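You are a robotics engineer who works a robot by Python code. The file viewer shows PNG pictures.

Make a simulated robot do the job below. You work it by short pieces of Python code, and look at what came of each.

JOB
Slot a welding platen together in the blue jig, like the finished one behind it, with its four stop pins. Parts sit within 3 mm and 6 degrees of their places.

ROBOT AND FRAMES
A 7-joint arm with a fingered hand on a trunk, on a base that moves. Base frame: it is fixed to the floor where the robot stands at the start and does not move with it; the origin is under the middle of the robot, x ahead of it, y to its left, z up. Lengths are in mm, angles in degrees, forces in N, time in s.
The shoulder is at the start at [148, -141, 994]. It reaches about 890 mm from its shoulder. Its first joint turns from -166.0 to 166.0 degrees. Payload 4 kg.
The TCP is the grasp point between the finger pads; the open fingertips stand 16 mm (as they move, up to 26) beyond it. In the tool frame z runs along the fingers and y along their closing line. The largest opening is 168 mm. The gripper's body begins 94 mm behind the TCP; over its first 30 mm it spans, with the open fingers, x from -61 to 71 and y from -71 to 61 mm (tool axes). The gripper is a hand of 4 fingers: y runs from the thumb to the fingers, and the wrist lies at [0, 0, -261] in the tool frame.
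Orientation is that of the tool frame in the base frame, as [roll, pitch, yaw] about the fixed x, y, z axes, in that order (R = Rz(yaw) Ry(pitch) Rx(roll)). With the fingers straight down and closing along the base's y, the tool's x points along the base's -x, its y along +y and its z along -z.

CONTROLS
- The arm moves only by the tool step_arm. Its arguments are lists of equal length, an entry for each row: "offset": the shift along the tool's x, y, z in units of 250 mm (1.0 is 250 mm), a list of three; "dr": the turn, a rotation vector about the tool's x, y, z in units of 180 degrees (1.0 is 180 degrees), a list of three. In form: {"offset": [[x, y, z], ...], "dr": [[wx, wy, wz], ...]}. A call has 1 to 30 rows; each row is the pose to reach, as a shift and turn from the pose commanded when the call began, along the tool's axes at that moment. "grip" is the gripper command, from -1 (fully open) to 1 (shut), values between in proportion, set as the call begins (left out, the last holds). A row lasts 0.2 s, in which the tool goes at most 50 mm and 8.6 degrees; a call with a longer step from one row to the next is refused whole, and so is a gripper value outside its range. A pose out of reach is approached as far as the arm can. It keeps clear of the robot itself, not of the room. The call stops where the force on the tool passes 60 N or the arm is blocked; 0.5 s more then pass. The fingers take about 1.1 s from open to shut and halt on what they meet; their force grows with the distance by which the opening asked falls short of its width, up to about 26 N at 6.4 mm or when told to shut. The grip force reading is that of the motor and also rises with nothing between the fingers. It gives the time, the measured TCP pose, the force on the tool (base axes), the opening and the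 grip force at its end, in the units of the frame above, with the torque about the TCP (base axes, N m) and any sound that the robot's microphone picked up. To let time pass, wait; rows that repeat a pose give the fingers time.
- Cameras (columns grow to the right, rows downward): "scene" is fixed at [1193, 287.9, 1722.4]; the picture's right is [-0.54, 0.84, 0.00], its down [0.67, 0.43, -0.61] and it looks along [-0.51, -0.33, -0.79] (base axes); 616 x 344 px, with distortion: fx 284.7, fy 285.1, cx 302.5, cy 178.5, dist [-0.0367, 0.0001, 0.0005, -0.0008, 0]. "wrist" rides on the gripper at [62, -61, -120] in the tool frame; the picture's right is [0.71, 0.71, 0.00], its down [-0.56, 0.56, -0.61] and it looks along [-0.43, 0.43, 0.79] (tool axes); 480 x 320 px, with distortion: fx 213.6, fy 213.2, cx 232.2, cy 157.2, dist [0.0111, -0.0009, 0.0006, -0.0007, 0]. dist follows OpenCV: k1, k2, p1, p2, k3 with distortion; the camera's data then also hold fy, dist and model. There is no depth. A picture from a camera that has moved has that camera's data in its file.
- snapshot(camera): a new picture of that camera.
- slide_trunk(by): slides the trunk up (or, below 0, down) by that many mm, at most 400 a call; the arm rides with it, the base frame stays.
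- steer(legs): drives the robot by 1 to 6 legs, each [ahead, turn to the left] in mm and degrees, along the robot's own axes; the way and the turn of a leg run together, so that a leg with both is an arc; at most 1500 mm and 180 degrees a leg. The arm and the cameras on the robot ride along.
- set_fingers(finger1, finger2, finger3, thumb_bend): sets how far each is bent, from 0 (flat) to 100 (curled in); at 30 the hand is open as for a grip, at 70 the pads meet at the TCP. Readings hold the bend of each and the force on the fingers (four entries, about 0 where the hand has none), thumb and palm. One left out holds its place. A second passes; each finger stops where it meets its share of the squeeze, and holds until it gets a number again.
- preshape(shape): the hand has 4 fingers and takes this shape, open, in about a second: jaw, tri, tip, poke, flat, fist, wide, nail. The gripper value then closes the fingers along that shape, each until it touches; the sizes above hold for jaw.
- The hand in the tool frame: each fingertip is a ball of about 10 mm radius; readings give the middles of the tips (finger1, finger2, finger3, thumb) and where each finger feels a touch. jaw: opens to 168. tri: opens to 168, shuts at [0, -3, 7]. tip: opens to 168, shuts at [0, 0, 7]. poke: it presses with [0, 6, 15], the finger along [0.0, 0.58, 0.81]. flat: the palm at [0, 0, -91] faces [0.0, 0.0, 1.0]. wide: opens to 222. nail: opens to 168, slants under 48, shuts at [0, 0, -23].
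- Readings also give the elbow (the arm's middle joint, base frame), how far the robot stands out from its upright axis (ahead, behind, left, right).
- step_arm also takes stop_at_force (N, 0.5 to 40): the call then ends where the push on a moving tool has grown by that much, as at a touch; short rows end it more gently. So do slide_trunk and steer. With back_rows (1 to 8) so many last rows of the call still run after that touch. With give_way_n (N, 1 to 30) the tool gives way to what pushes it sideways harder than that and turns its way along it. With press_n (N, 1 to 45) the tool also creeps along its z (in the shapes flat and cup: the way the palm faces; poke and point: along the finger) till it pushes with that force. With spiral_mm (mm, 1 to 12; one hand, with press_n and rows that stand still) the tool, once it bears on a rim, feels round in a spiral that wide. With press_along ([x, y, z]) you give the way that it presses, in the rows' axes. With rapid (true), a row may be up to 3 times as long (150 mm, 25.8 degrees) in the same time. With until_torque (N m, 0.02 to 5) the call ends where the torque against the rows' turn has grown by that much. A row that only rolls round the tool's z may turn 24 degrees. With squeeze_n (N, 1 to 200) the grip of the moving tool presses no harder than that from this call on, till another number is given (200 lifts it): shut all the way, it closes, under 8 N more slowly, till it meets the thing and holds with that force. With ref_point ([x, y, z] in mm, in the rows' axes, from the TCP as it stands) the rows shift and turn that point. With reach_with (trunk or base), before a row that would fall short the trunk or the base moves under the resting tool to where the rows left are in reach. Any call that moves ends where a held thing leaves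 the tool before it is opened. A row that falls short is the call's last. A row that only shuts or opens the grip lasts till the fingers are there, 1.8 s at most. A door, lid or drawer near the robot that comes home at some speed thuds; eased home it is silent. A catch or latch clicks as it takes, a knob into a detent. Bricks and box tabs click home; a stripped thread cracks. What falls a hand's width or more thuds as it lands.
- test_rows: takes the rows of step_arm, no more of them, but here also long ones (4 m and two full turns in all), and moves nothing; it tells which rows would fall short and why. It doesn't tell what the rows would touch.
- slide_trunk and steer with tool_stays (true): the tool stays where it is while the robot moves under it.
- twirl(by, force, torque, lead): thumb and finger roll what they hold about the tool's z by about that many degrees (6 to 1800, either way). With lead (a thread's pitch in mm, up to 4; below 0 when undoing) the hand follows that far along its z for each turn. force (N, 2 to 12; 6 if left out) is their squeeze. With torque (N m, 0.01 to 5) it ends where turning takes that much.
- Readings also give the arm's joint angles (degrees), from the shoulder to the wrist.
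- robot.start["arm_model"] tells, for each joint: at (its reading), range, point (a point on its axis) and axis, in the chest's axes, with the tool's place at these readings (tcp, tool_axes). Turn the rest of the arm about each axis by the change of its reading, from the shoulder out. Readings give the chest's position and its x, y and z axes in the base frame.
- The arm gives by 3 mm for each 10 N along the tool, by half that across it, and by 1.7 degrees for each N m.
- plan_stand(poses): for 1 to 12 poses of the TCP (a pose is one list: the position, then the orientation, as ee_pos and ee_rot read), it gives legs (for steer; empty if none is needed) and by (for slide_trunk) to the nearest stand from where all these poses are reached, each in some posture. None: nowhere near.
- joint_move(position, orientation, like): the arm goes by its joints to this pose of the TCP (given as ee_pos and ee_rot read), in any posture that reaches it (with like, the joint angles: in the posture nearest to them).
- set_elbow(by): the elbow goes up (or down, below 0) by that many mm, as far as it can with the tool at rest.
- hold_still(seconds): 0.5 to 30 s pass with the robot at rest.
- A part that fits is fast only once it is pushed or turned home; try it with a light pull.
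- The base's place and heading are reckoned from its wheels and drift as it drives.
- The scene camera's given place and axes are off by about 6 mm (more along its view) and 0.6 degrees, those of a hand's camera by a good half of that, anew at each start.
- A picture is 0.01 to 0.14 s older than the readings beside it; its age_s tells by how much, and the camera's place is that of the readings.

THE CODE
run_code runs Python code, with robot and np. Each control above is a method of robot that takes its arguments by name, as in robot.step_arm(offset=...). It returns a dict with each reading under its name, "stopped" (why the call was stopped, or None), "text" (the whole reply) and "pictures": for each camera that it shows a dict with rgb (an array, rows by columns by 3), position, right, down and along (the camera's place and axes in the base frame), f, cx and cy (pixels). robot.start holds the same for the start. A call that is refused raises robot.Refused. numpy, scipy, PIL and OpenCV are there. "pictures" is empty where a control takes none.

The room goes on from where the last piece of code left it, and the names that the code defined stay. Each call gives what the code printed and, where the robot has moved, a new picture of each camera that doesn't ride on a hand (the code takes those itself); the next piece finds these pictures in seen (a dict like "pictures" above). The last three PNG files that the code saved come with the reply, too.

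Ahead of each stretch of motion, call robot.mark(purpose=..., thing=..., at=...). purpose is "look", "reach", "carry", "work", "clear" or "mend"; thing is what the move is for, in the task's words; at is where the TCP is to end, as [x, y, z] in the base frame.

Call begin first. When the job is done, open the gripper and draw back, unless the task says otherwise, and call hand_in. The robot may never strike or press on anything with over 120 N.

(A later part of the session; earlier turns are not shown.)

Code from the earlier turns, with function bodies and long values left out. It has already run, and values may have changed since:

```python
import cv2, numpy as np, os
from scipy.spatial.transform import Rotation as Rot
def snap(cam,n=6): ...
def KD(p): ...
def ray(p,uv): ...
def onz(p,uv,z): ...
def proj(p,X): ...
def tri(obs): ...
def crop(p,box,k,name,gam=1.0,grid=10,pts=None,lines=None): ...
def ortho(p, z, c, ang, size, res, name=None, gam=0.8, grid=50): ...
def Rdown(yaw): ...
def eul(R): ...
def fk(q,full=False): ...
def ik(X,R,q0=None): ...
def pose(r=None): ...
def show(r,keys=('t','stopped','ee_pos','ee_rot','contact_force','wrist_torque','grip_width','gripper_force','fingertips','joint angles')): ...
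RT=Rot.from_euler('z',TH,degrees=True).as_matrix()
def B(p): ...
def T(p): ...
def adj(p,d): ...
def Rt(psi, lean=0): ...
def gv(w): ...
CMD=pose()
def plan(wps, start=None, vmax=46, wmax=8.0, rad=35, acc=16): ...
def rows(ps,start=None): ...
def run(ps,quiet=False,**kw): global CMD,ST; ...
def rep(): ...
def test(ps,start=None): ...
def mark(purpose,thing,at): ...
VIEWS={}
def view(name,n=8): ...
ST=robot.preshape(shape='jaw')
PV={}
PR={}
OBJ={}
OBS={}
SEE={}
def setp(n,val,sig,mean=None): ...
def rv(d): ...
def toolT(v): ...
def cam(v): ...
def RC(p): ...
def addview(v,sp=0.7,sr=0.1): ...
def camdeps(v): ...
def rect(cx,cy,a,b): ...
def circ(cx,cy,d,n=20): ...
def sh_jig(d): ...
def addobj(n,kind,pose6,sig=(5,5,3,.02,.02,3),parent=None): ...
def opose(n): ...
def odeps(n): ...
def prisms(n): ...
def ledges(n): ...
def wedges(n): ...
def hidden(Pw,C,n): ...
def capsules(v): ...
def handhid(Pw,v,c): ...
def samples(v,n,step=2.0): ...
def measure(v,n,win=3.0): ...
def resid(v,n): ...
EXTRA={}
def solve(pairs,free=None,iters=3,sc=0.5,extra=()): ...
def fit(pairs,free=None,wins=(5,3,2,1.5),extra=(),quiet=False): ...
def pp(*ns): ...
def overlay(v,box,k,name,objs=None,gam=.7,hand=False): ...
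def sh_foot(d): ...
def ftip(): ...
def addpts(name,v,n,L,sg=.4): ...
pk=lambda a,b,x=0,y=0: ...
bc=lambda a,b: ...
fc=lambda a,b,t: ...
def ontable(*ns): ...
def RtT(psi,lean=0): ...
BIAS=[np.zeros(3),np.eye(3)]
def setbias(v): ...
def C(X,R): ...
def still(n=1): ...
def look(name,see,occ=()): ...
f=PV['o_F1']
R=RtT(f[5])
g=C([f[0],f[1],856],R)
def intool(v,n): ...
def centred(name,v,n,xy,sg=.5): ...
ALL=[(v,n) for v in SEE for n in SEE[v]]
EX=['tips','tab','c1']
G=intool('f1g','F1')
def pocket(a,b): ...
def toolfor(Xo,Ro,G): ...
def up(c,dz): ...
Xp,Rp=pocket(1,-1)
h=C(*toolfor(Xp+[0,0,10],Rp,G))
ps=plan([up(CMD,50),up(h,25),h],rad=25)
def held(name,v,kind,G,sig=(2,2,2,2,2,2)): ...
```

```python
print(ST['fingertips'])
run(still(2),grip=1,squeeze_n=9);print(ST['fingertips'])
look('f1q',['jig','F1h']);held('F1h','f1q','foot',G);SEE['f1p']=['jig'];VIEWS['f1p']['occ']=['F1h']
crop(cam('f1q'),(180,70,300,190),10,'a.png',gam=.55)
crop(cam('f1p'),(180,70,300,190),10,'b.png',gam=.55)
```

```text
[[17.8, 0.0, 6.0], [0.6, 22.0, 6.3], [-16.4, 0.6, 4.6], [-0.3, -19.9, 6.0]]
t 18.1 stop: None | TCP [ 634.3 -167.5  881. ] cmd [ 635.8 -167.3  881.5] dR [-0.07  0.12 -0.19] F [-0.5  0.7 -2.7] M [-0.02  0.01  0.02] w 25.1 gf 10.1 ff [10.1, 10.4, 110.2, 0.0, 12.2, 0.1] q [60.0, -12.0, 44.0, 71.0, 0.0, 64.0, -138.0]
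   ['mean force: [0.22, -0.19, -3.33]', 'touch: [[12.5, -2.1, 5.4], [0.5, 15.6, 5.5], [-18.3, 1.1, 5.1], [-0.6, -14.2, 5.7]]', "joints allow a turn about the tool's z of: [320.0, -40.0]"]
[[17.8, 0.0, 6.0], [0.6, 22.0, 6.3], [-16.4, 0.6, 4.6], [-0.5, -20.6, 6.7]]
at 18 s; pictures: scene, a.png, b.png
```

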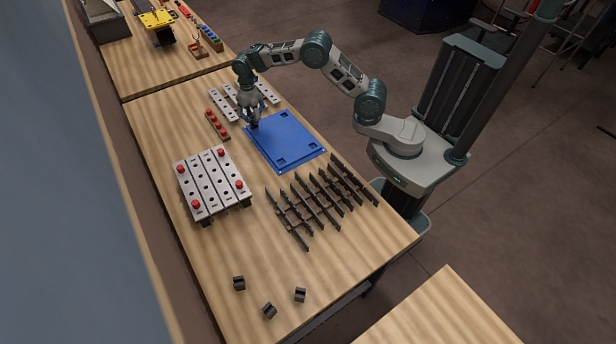

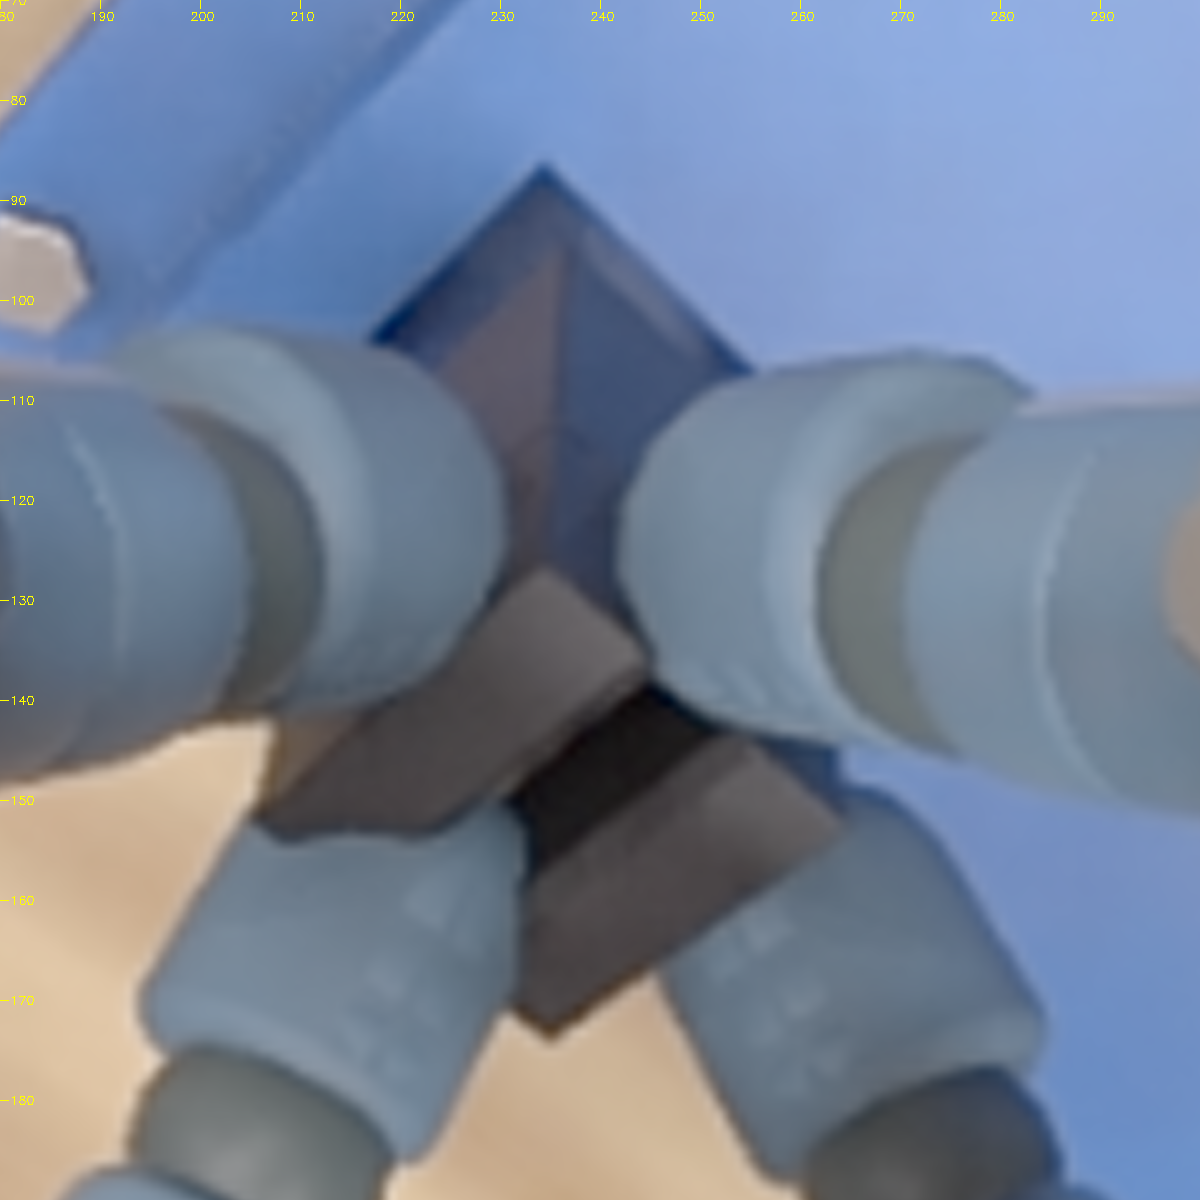

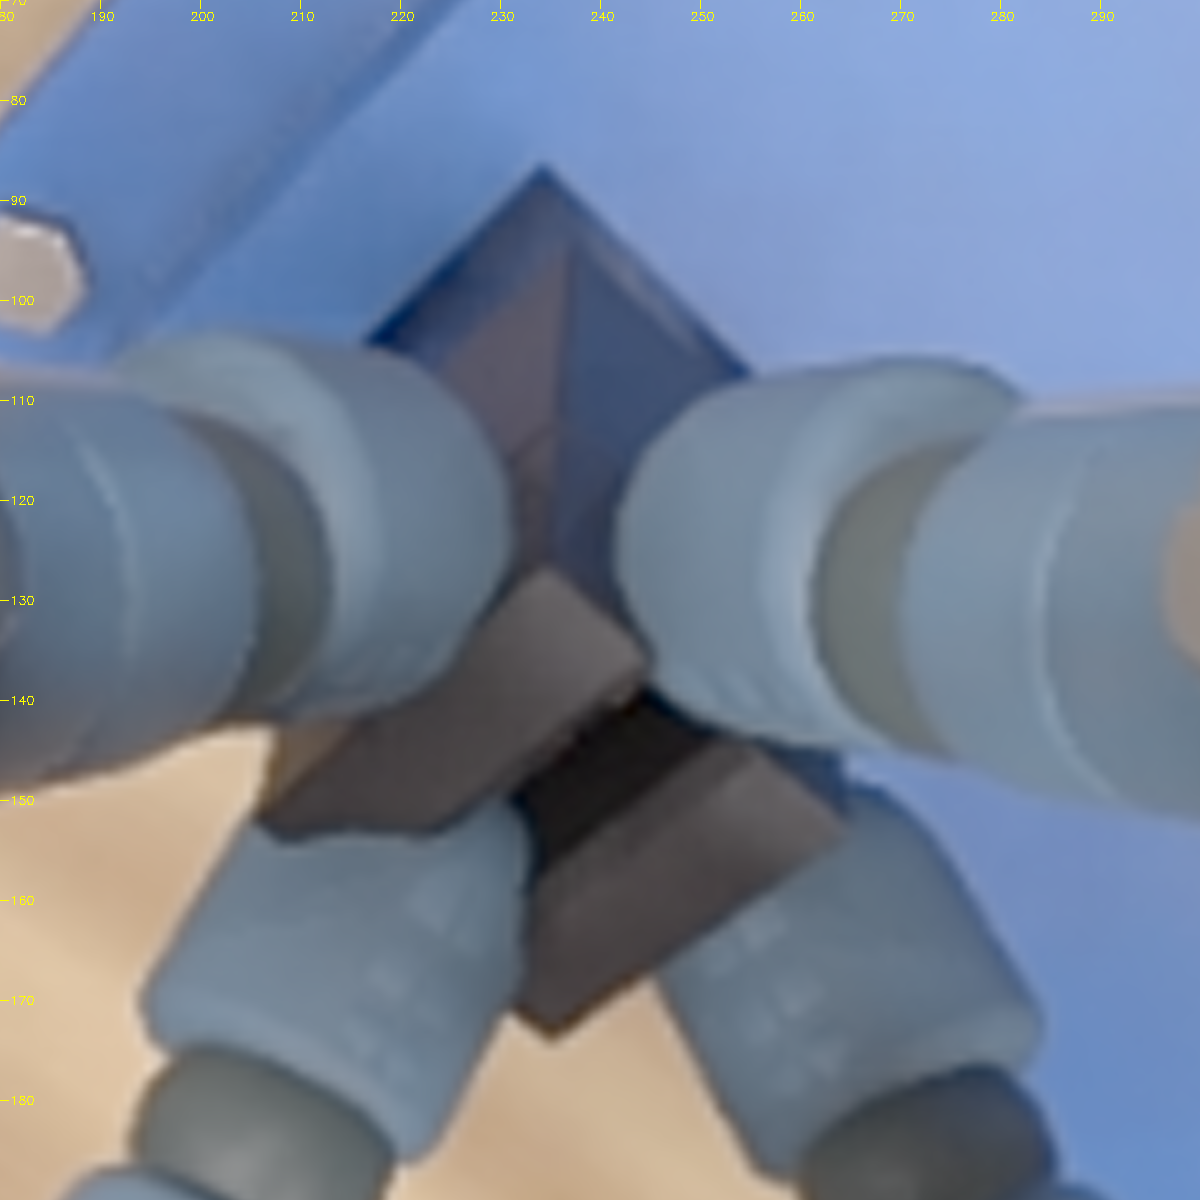

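```python
def heldv(name,v,G,kind,sig=(3,3,2,4,4,4)): held(name,v,kind,G,sig)
heldv('F1h','f1q',G,'foot')
addpts('p7','f1q','F1h',[(fc(-1,-1,0),(236.5,94)),(fc(-1,-1,1),(234.5,126.7)),(fc(1,1,1),(235.3,174)),(fc(1,-1,1),(205.2,151.7)),(fc(-1,1,1),(265,152.4))])
solve([],free=['o_F1h'],extra=['p7']);fit([('f1q','F1h')],free=['o_F1h'],wins=(2,1.5),extra=['p7']);pp('o_F1h')
addpts('p8','f1q','jig',[(pk(1,-1,-1,-1),(234.4,85.8))],sg=.2)
def online(name,v,n,L,sg=.4):
    def f():
        X,R=opose(n);d=PV['d_'+OBJ[n]['kind']];c=cam(v);r=[]
        for g,e,uv in L:
            P=X+R@np.array(g(d),float);N=np.cross(P-c['position'],R@np.array(e,float));N/=np.linalg.norm(N);r.append(ray(c,uv)[0]@N*213/sg)
        return np.array(r)
    EXTRA[name]=(list(dict.fromkeys(camdeps(v)+odeps(n)+['d_'+OBJ[n]['kind']])),f)
online('p9','f1q','jig',[(lambda d:[0,-d[5]/2,0],(1,0,0),(226,70)),(lambda d:[0,-d[7]/2,-d[3]],(1,0,0),(190,70)),(lambda d:[0,d[7]/2,-d[3]],(1,0,0),(460,189.5))])
SEE['f1p']=[]
ALL=[(v,n) for v in SEE for n in SEE[v] if n!='F1h']
solve([p for p in ALL if p[0]!='f1q'],extra=EX+['p8','p9'])
fit(ALL,wins=(2,1.5),extra=EX);pp('he','scene','v_w1','v_f1h','v_f1q','o_jig','d_jig','o_F1','d_foot')
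fit([('f1q','F1h')],free=['o_F1h'],wins=(2,1.5));pp('o_F1h')
overlay('f1q',(0,0,480,320),3,'a.png');overlay('f1q',(180,70,300,190),10,'b.png',gam=.55)
Xo,Ro=opose('F1h');Xp,Rp=pocket(1,-1);print(Xo-Xp,Rot.from_matrix(Ro@Rp.T).as_rotvec(degrees=True))
```

```text
f1q/F1h:113,0.21
o_F1h [-0.06, 0.27, 47.12, -178.99, -2.67, -180.91] +- [0.19, 0.23, 0.35, 0.23, 0.19, 0.26]
s0/jig:201,0.13 s0/F1:12,0.18 s0/F2:15,0.06 s0/F3:13,0.10 s0/F4:17,0.10 w1/jig:450,0.09 w1/F2:18,0.07 w1/F3:8,0.14 w1/F4:17,0.14 f1h/jig:318,0.10 f1h/F1:124,0.14 f1g/F1:179,0.15 f1g/jig:306,0.08 f1q/jig:343,0.05
he [-5.11, -1.84, -0.19, -0.02, 0.31, 0.03] +- [0.5, 0.61, 1.76, 0.11, 0.11, 0.14]
scene [3.54, 2.35, -1.77, 0.89, -0.28, -0.14] +- [3.19, 2.86, 3.4, 0.16, 0.17, 0.14]
v_w1 [0.23, 0.2, -0.06, 0.03, -0.02, -0.02] +- [0.58, 0.56, 0.64, 0.09, 0.09, 0.07]
v_f1h [0.01, -0.18, -0.82, 0.03, -0.01, 0.02] +- [0.44, 0.44, 0.51, 0.09, 0.09, 0.06]
v_f1q [0.32, 0.03, 0.65, -0.02, -0.01, 0.02] +- [0.56, 0.63, 0.65, 0.1, 0.1, 0.08]
o_jig [555.61, -49.41, 823.48, 0.0, 0.0, 0.12] +- [0.65, 0.58, 1.95, 0.02, 0.02, 0.14]
d_jig [159.3, 239.51, 31.34, 15.04, 215.46, 298.33, 246.83, 337.92, 0.01] +- [0.48, 0.78, 0.19, 0.53, 0.64, 0.82, 0.63, 0.86, 0.4]
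o_F1 [753.49, 68.9, 808.44, -0.0, -0.0, -47.79] +- [0.61, 0.5, 1.96, 0.02, 0.02, 0.24]
d_foot [28.84, 51.29, 6.88, 19.77, 0.73, 1.52] +- [0.16, 0.45, 0.21, 0.39, 0.17, 0.35]
f1q/F1h:106,0.20
o_F1h [-0.06, 0.23, 47.01, -178.84, -2.51, -180.71] +- [0.21, 0.26, 0.39, 0.26, 0.21, 0.32]
[-0.81353632  1.79246904 10.71432798] [0.94168738 2.38158656 0.4522442 ]
at 18 s; pictures: a.png, b.png
```

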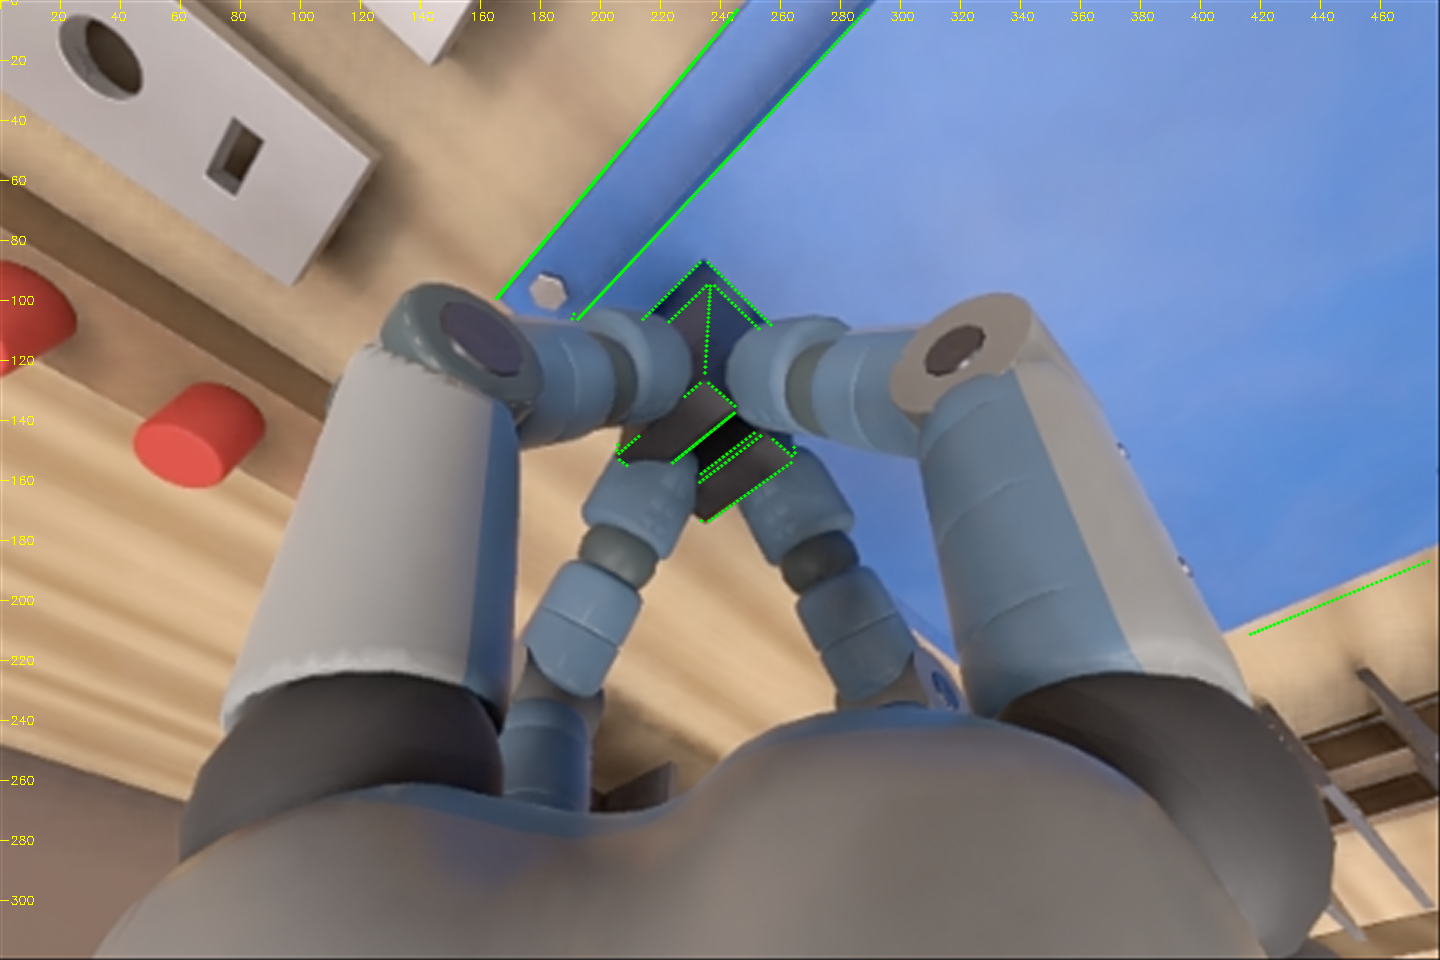

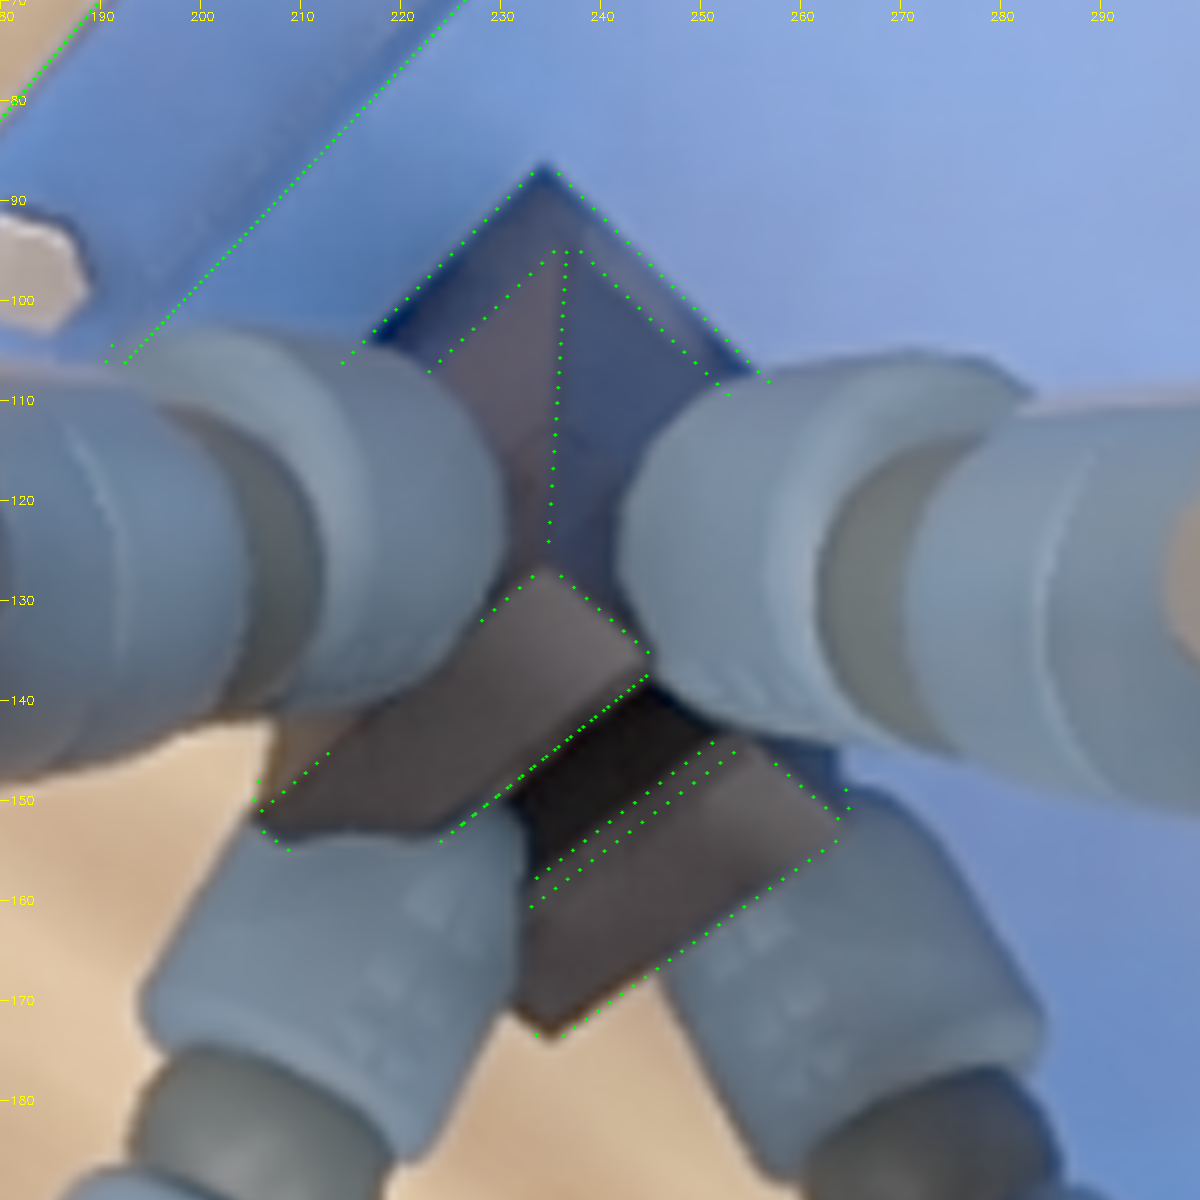

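```python
overlay('f1q',(380,160,480,320),8,'a.png',gam=.8)
crop(cam('f1q'),(150,0,300,120),9,'b.png',gam=1.3)
print(EXTRA['p9'][1]()*.4, cam('f1q')['position'])
for v in ['w1','f1h','f1g','f1q','s0']:
    o=OBS[(v,'jig')];r=resid(v,'jig');E=ledges('jig')
    for e in np.unique(o['ei']):
        k=o['ei']==e
        if k.sum()>5 and v!='s0':print(v,np.round(E[e]).astype(int).tolist(),k.sum(),np.round(np.median(r[k]),2),np.round(r[k][[0,-1]],2),np.round(o['w'][k].mean(),2))
```

```text
[ 0.26941547 -0.0082246   0.15822091] [ 577.25101189 -229.86752798 1001.97875293]
w1 [[108, -149, 0], [108, 149, 0]] 47 -0.08 [-0.24 -0.05] 0.62
w1 [[108, 149, 0], [-108, 149, 0]] 59 0.17 [ 0.16 -0.02] 1.0
w1 [[-108, 149, 0], [-108, -149, 0]] 15 -0.01 [-0.08 -0.01] 0.98
w1 [[-95, 104, 0], [-64, 104, 0]] 9 0.03 [0.   0.03] 1.0
w1 [[-64, 104, 0], [-64, 135, 0]] 9 -0.11 [-0.06 -0.  ] 1.0
w1 [[-64, 135, 0], [-95, 135, 0]] 9 0.04 [0.02 0.05] 1.0
w1 [[-95, 135, 0], [-95, 104, 0]] 8 -0.23 [-0.01 -0.22] 1.0
w1 [[64, 104, 0], [95, 104, 0]] 6 0.04 [0.03 0.21] 1.0
w1 [[95, 104, 0], [95, 135, 0]] 7 0.19 [0.19 0.19] 1.0
w1 [[95, 135, 0], [64, 135, 0]] 6 0.07 [0.24 0.07] 1.0
w1 [[64, 135, 0], [64, 104, 0]] 7 0.15 [0.23 0.16] 1.0
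w1 [[123, -169, -15], [123, 169, -15]] 54 0.03 [-0.04 -0.01] 0.96
w1 [[123, 169, -15], [-123, 169, -15]] 64 -0.09 [ 0.01 -0.18] 1.0
w1 [[-123, 169, -15], [-123, -169, -15]] 16 0.0 [0.05 0.13] 1.0
w1 [[123, -169, -15], [123, 169, -15]] 54 0.03 [-0.04 -0.01] 0.96
w1 [[123, 169, -15], [-123, 169, -15]] 64 -0.09 [ 0.01 -0.18] 1.0
w1 [[-123, 169, -15], [-123, -169, -15]] 16 0.0 [0.05 0.14] 1.0
f1h [[123, -169, -15], [123, 169, -15]] 147 0.03 [-0.03  0.08] 1.0
f1h [[123, 169, -15], [-123, 169, -15]] 12 0.02 [0.09 0.15] 1.0
f1h [[123, -169, -15], [123, 169, -15]] 147 0.03 [-0.03  0.08] 1.0
f1h [[123, 169, -15], [-123, 169, -15]] 12 0.03 [0.09 0.16] 1.0
f1g [[123, -169, -15], [123, 169, -15]] 153 -0.02 [-0.15 -0.08] 1.0
f1g [[123, -169, -15], [123, 169, -15]] 153 -0.02 [-0.15 -0.08] 1.0
f1q [[-108, -149, 0], [108, -149, 0]] 103 -0.05 [ 0.1  -1.61] 0.92
f1q [[64, -135, 0], [95, -135, 0]] 12 -0.07 [-0.1  -0.21] 1.0
f1q [[64, -104, 0], [64, -135, 0]] 15 -0.03 [-0.25  0.09] 0.99
f1q [[-123, -169, -15], [123, -169, -15]] 106 0.05 [0.04 0.42] 1.0
f1q [[-123, -169, -15], [123, -169, -15]] 106 0.05 [0.04 0.41] 1.0
at 18 s; pictures: a.png, b.png
```

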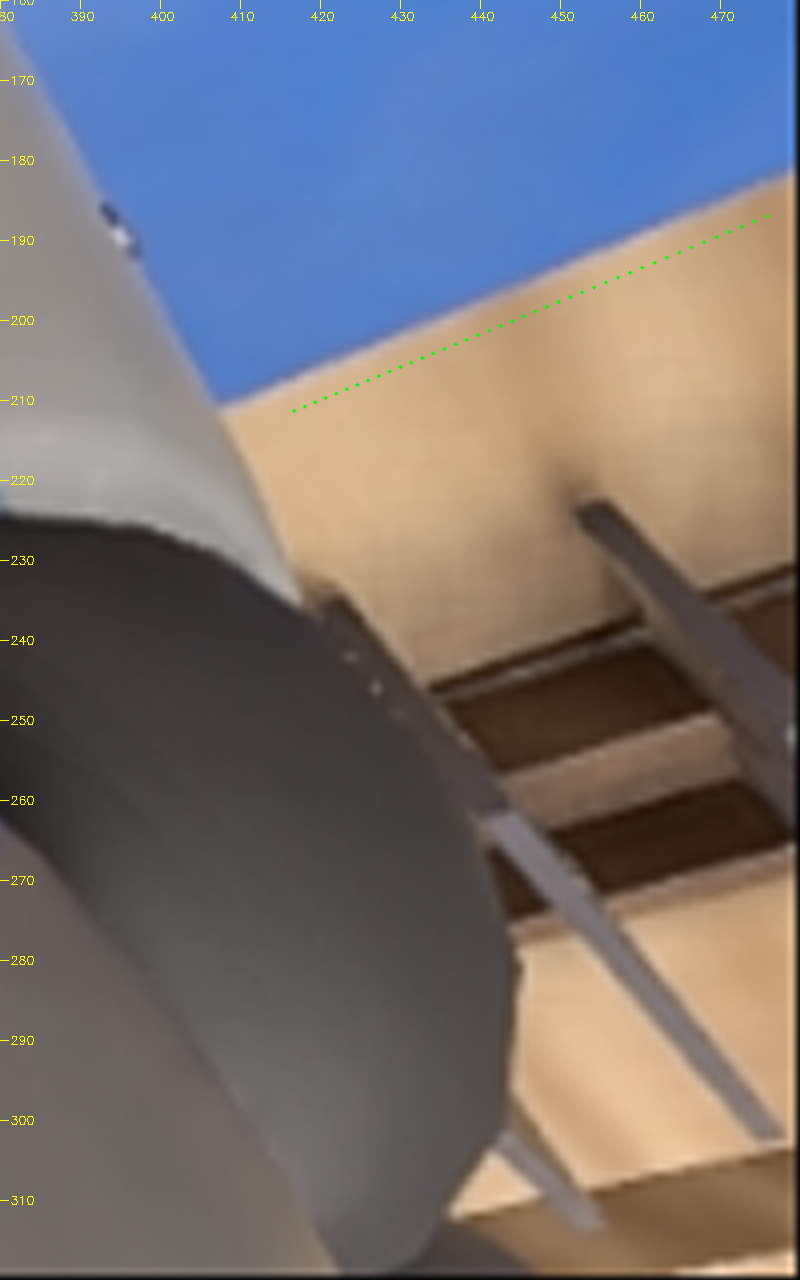

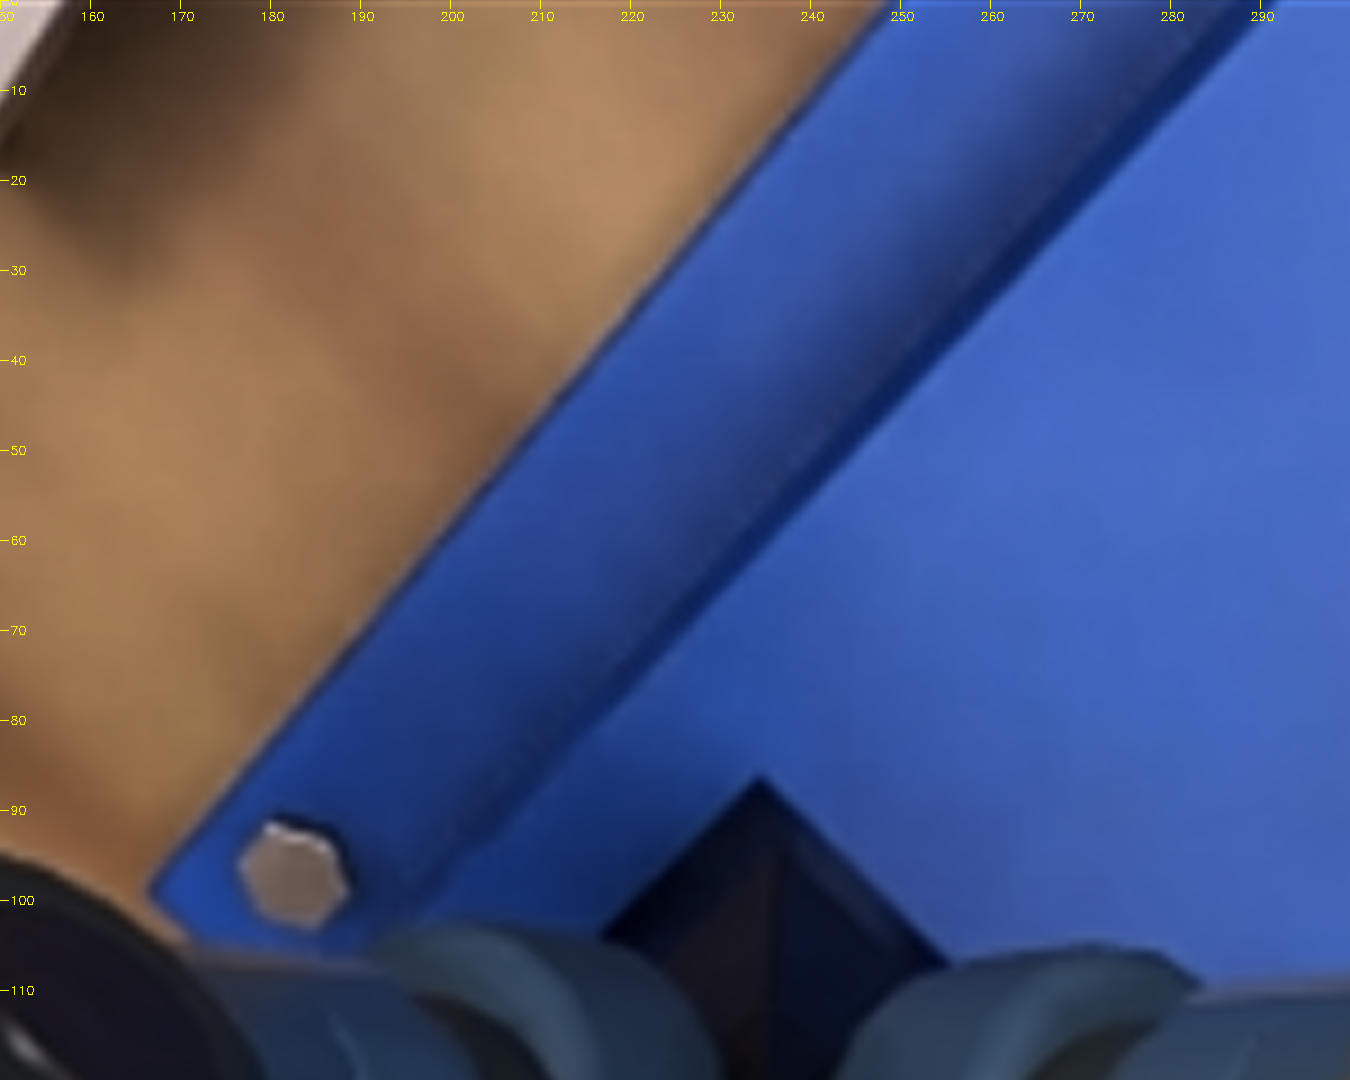

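```python
PV['d_jig'][3]=10;PV['d_jig'][8]=3;PR['d_jig'][0][3]=10;PR['d_jig'][1][8]=.8
online('p9','f1q','jig',[(lambda d:[0,-d[5]/2,0],(1,0,0),(226,70)),(lambda d:[0,-d[7]/2,-d[3]],(1,0,0),(190,70)),(lambda d:[0,d[5]/2,0],(1,0,0),(460,189.5))],sg=.15)
EXTRA['dep']=(['d_jig'],lambda:np.array([(PV['d_jig'][3]-10)/.2,(PV['d_jig'][8]-3)/.2]))
solve([p for p in ALL if p[1]!='jig'],extra=EX+['p1','p2','p3','p8','p9','dep'],iters=5);pp('o_jig','d_jig','he','o_F1')
fit(ALL,wins=(2,1.5),extra=EX+['p9','dep']);pp('o_jig','d_jig','he','o_F1')
fit(ALL,wins=(1.5,1.5),extra=EX);pp('he','scene','v_w1','v_f1h','v_f1q','o_jig','d_jig','o_F1','d_foot')
fit([('f1q','F1h')],free=['o_F1h'],wins=(2,1.5));pp('o_F1h')
overlay('f1q',(0,0,480,320),3,'a.png');overlay('w1',(160,0,300,120),10,'b.png');overlay('s0',(235,100,335,180),12,'c.png')
Xo,Ro=opose('F1h');Xp,Rp=pocket(1,-1);print(Xo-Xp,Rot.from_matrix(Ro@Rp.T).as_rotvec(degrees=True))
```

```text
o_jig [555.57, -49.26, 820.44, -0.0, 0.0, -0.01] +- [0.67, 0.62, 1.91, 0.02, 0.02, 0.15]
d_jig [159.76, 238.06, 31.15, 10.06, 216.73, 297.12, 246.46, 337.22, 2.95] +- [0.7, 0.86, 0.38, 0.2, 1.34, 0.89, 0.87, 0.96, 0.19]
he [-4.88, -2.42, -0.28, -0.13, 0.31, -0.0] +- [0.54, 0.6, 1.78, 0.12, 0.11, 0.17]
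o_F1 [753.84, 68.89, 807.44, 0.0, -0.0, -47.79] +- [0.64, 0.52, 1.91, 0.02, 0.02, 0.26]
s0/jig:75,0.22 s0/F1:13,0.23 s0/F2:15,0.07 s0/F3:13,0.11 s0/F4:17,0.10 w1/jig:292,0.18 w1/F1:4,0.59 w1/F2:16,0.06 w1/F3:8,0.15 w1/F4:18,0.16 f1h/jig:160,0.37 f1h/F1:124,0.14 f1g/F1:179,0.16 f1g/jig:153,0.09 f1q/jig:350,0.17
o_jig [555.3, -48.95, 821.19, -0.0, 0.0, -0.07] +- [0.64, 0.58, 1.89, 0.02, 0.02, 0.14]
d_jig [160.98, 238.27, 30.73, 10.21, 216.26, 297.27, 246.44, 336.95, 2.92] +- [0.49, 0.76, 0.23, 0.19, 0.65, 0.81, 0.63, 0.88, 0.19]
he [-4.86, -2.43, -0.06, -0.25, 0.3, 0.12] +- [0.51, 0.57, 1.76, 0.11, 0.11, 0.14]
o_F1 [753.63, 68.89, 808.09, 0.0, -0.0, -47.93] +- [0.62, 0.5, 1.89, 0.02, 0.02, 0.24]
s0/jig:127,0.14 s0/F1:12,0.17 s0/F2:18,0.06 s0/F3:13,0.09 s0/F4:17,0.10 w1/jig:309,0.11 w1/F1:4,0.40 w1/F2:17,0.07 w1/F3:7,0.17 w1/F4:17,0.14 f1h/jig:306,0.12 f1h/F1:124,0.14 f1g/F1:179,0.15 f1g/jig:304,0.09 f1q/jig:442,0.06
he [-5.06, -1.97, -0.35, -0.06, 0.32, 0.07] +- [0.51, 0.6, 1.77, 0.11, 0.11, 0.14]
scene [3.32, 6.03, -2.11, 0.67, -0.32, -0.15] +- [3.39, 2.96, 3.5, 0.17, 0.19, 0.14]
v_w1 [0.3, 0.19, 0.1, 0.02, -0.01, 0.01] +- [0.58, 0.57, 0.64, 0.09, 0.09, 0.07]
v_f1h [-0.1, -0.35, -0.65, 0.03, -0.01, 0.0] +- [0.44, 0.45, 0.51, 0.09, 0.09, 0.06]
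v_f1q [0.46, 0.27, 0.21, -0.0, -0.01, 0.02] +- [0.57, 0.64, 0.62, 0.1, 0.1, 0.08]
o_jig [555.35, -49.34, 823.37, 0.0, 0.0, 0.05] +- [0.65, 0.59, 1.98, 0.02, 0.02, 0.14]
d_jig [160.14, 239.36, 31.21, 13.68, 215.64, 298.07, 246.64, 337.52, 1.19] +- [0.52, 0.8, 0.23, 0.52, 0.67, 0.82, 0.65, 0.87, 0.51]
o_F1 [753.45, 68.72, 808.51, -0.0, -0.0, -47.86] +- [0.62, 0.5, 1.96, 0.02, 0.02, 0.24]
d_foot [28.88, 51.3, 6.89, 19.79, 0.71, 1.53] +- [0.16, 0.46, 0.21, 0.39, 0.17, 0.35]
f1q/F1h:106,0.20
o_F1h [-0.08, 0.22, 46.98, -178.78, -2.53, -180.68] +- [0.21, 0.27, 0.4, 0.26, 0.21, 0.33]
[-0.65277237  1.99772638 10.40071544] [1.02094744 2.40105401 0.49866237]
at 18 s; pictures: a.png, b.png, c.png
```

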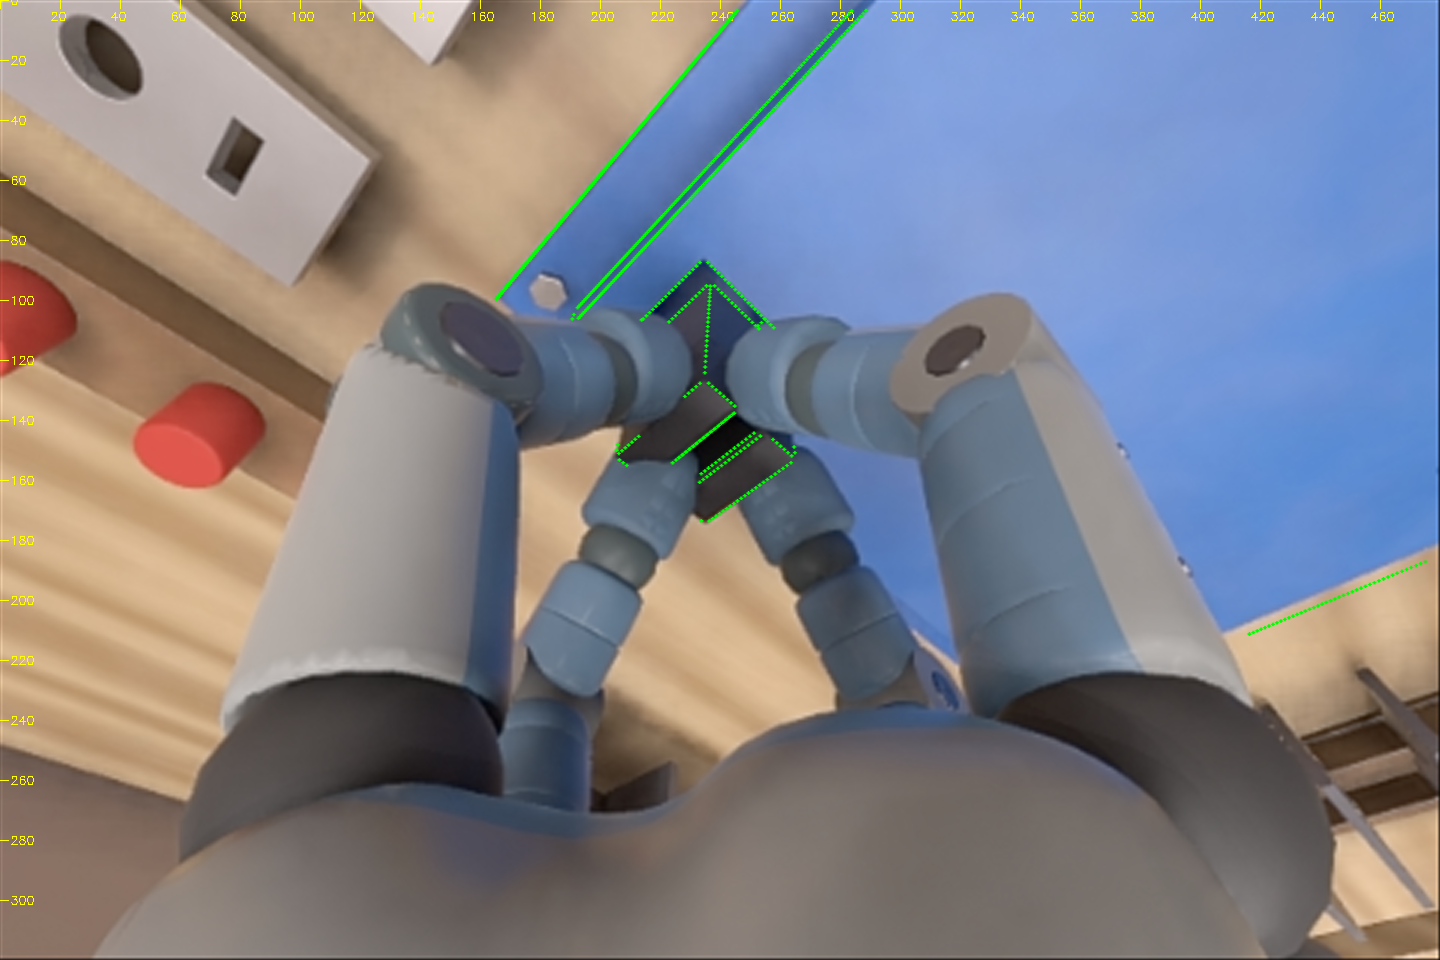

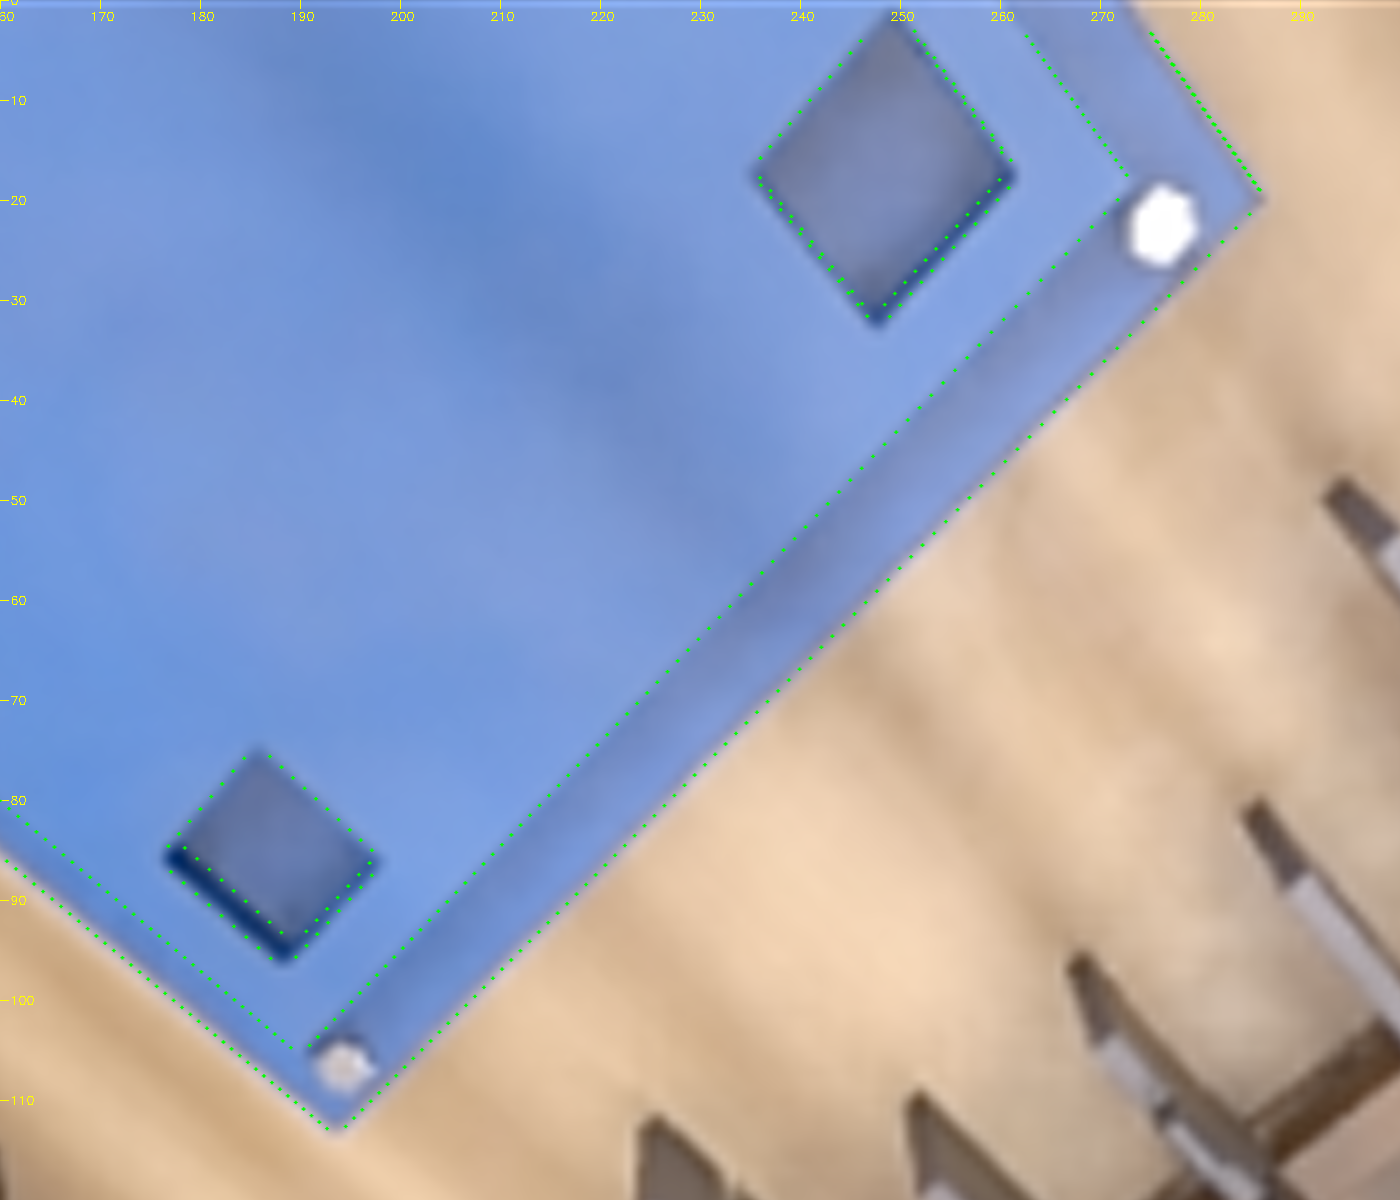

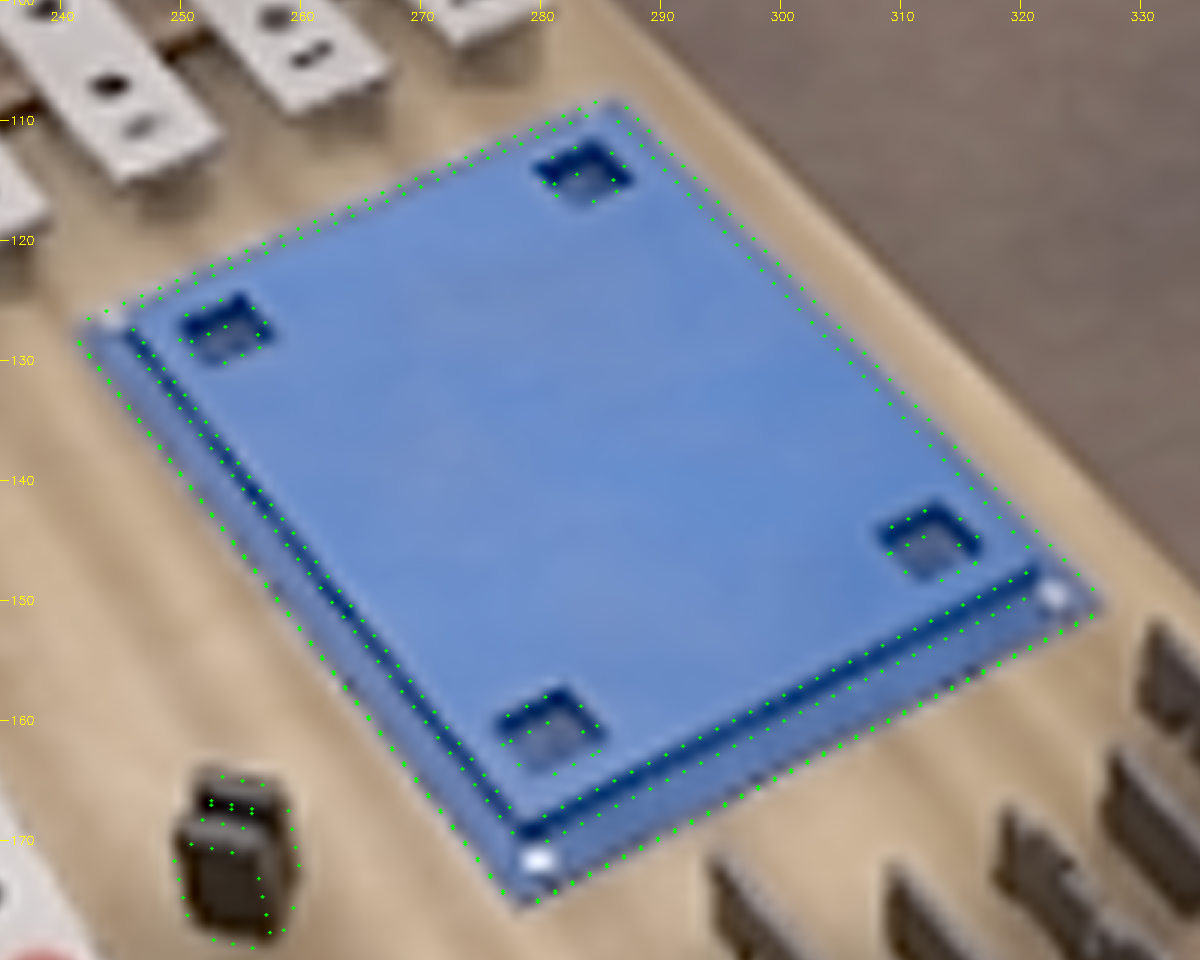

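```python
EX=['tips','tab','c1','p9','dep']
solve([p for p in ALL if p[1]!='jig'],extra=EX+['p1','p2','p3','p8'],iters=3)
fit(ALL,wins=(2,1.5),extra=EX,quiet=True);fit([('f1q','F1h')],free=['o_F1h'],wins=(2,1.5));pp('o_jig','o_F1h','he')
def rel(n,Xp,Rp):
    Xo,Ro=opose(n);print('offset',np.round(Xo-Xp,2),'tilt',np.round(Rot.from_matrix(Ro@Rp.T).as_rotvec(degrees=True),2))
Xp,Rp=pocket(1,-1);rel('F1h',Xp,Rp)
setbias('f1q');G=intool('f1q','F1h')
h=C(*toolfor(Xp+[0,0,3],Rp,G))
run(plan([h]))
look('f1r',['jig','F1r']);heldv('F1r','f1r',G,'foot',(1,1,1,1,1,1))
fit([('f1r','jig')],free=['v_f1r'],wins=(3,2,1.5));fit([('f1r','F1r')],free=['o_F1r'],wins=(2,1.5));pp('v_f1r','o_F1r');rel('F1r',Xp,Rp)
overlay('f1r',(180,70,300,190),10,'b.png',gam=.55);crop(cam('f1r'),(205,80,270,130),16,'a.png',gam=.5)
```

```text
f1q/F1h:103,0.19
o_jig [555.14, -49.04, 821.33, -0.0, 0.0, -0.04] +- [0.64, 0.59, 1.89, 0.02, 0.02, 0.14]
o_F1h [-0.02, 0.22, 47.11, -178.73, -2.6, -180.6] +- [0.22, 0.28, 0.41, 0.26, 0.21, 0.33]
he [-4.76, -2.54, -0.18, -0.25, 0.3, 0.13] +- [0.51, 0.57, 1.77, 0.11, 0.11, 0.14]
offset [-0.83  1.72 12.51] tilt [1.19 2.49 0.49]
bias [-1.23  0.54 -0.52] [ 0.05  0.2  -0.21]
t 19.0 stop: None | TCP [ 634.  -169.3  872.8] cmd [ 634.6 -168.   871.9] dR [ 0.    0.12 -0.23] F [-0.3 -0.5 -3.5] M [-0.05  0.03  0.  ] w 24.6 gf 8.9 ff [8.3, 8.3, 109.7, 0.0, 10.4, 0.1] q [61.0, -12.0, 43.0, 76.0, -2.0, 58.0, -136.0]
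   ['touch: [[11.6, -2.1, 6.3], [-0.8, 16.2, 5.8], [-17.5, 0.9, 4.8], [-0.5, -13.9, 5.8]]', "joints allow a turn about the tool's z of: [320.0, -40.0]"]
f1r/jig:450,0.38
f1r/F1r:93,0.15
v_f1r [-0.52, 1.33, 0.34, -0.05, -0.0, 0.06] +- [0.19, 0.08, 0.37, 0.07, 0.09, 0.07]
o_F1r [0.25, 0.44, 47.21, -178.45, -2.99, 179.31] +- [0.36, 0.19, 0.38, 0.19, 0.33, 0.31]
offset [-0.09 -0.74  4.61] tilt [0.2  0.34 0.13]
at 19 s; pictures: scene, b.png, a.png
```

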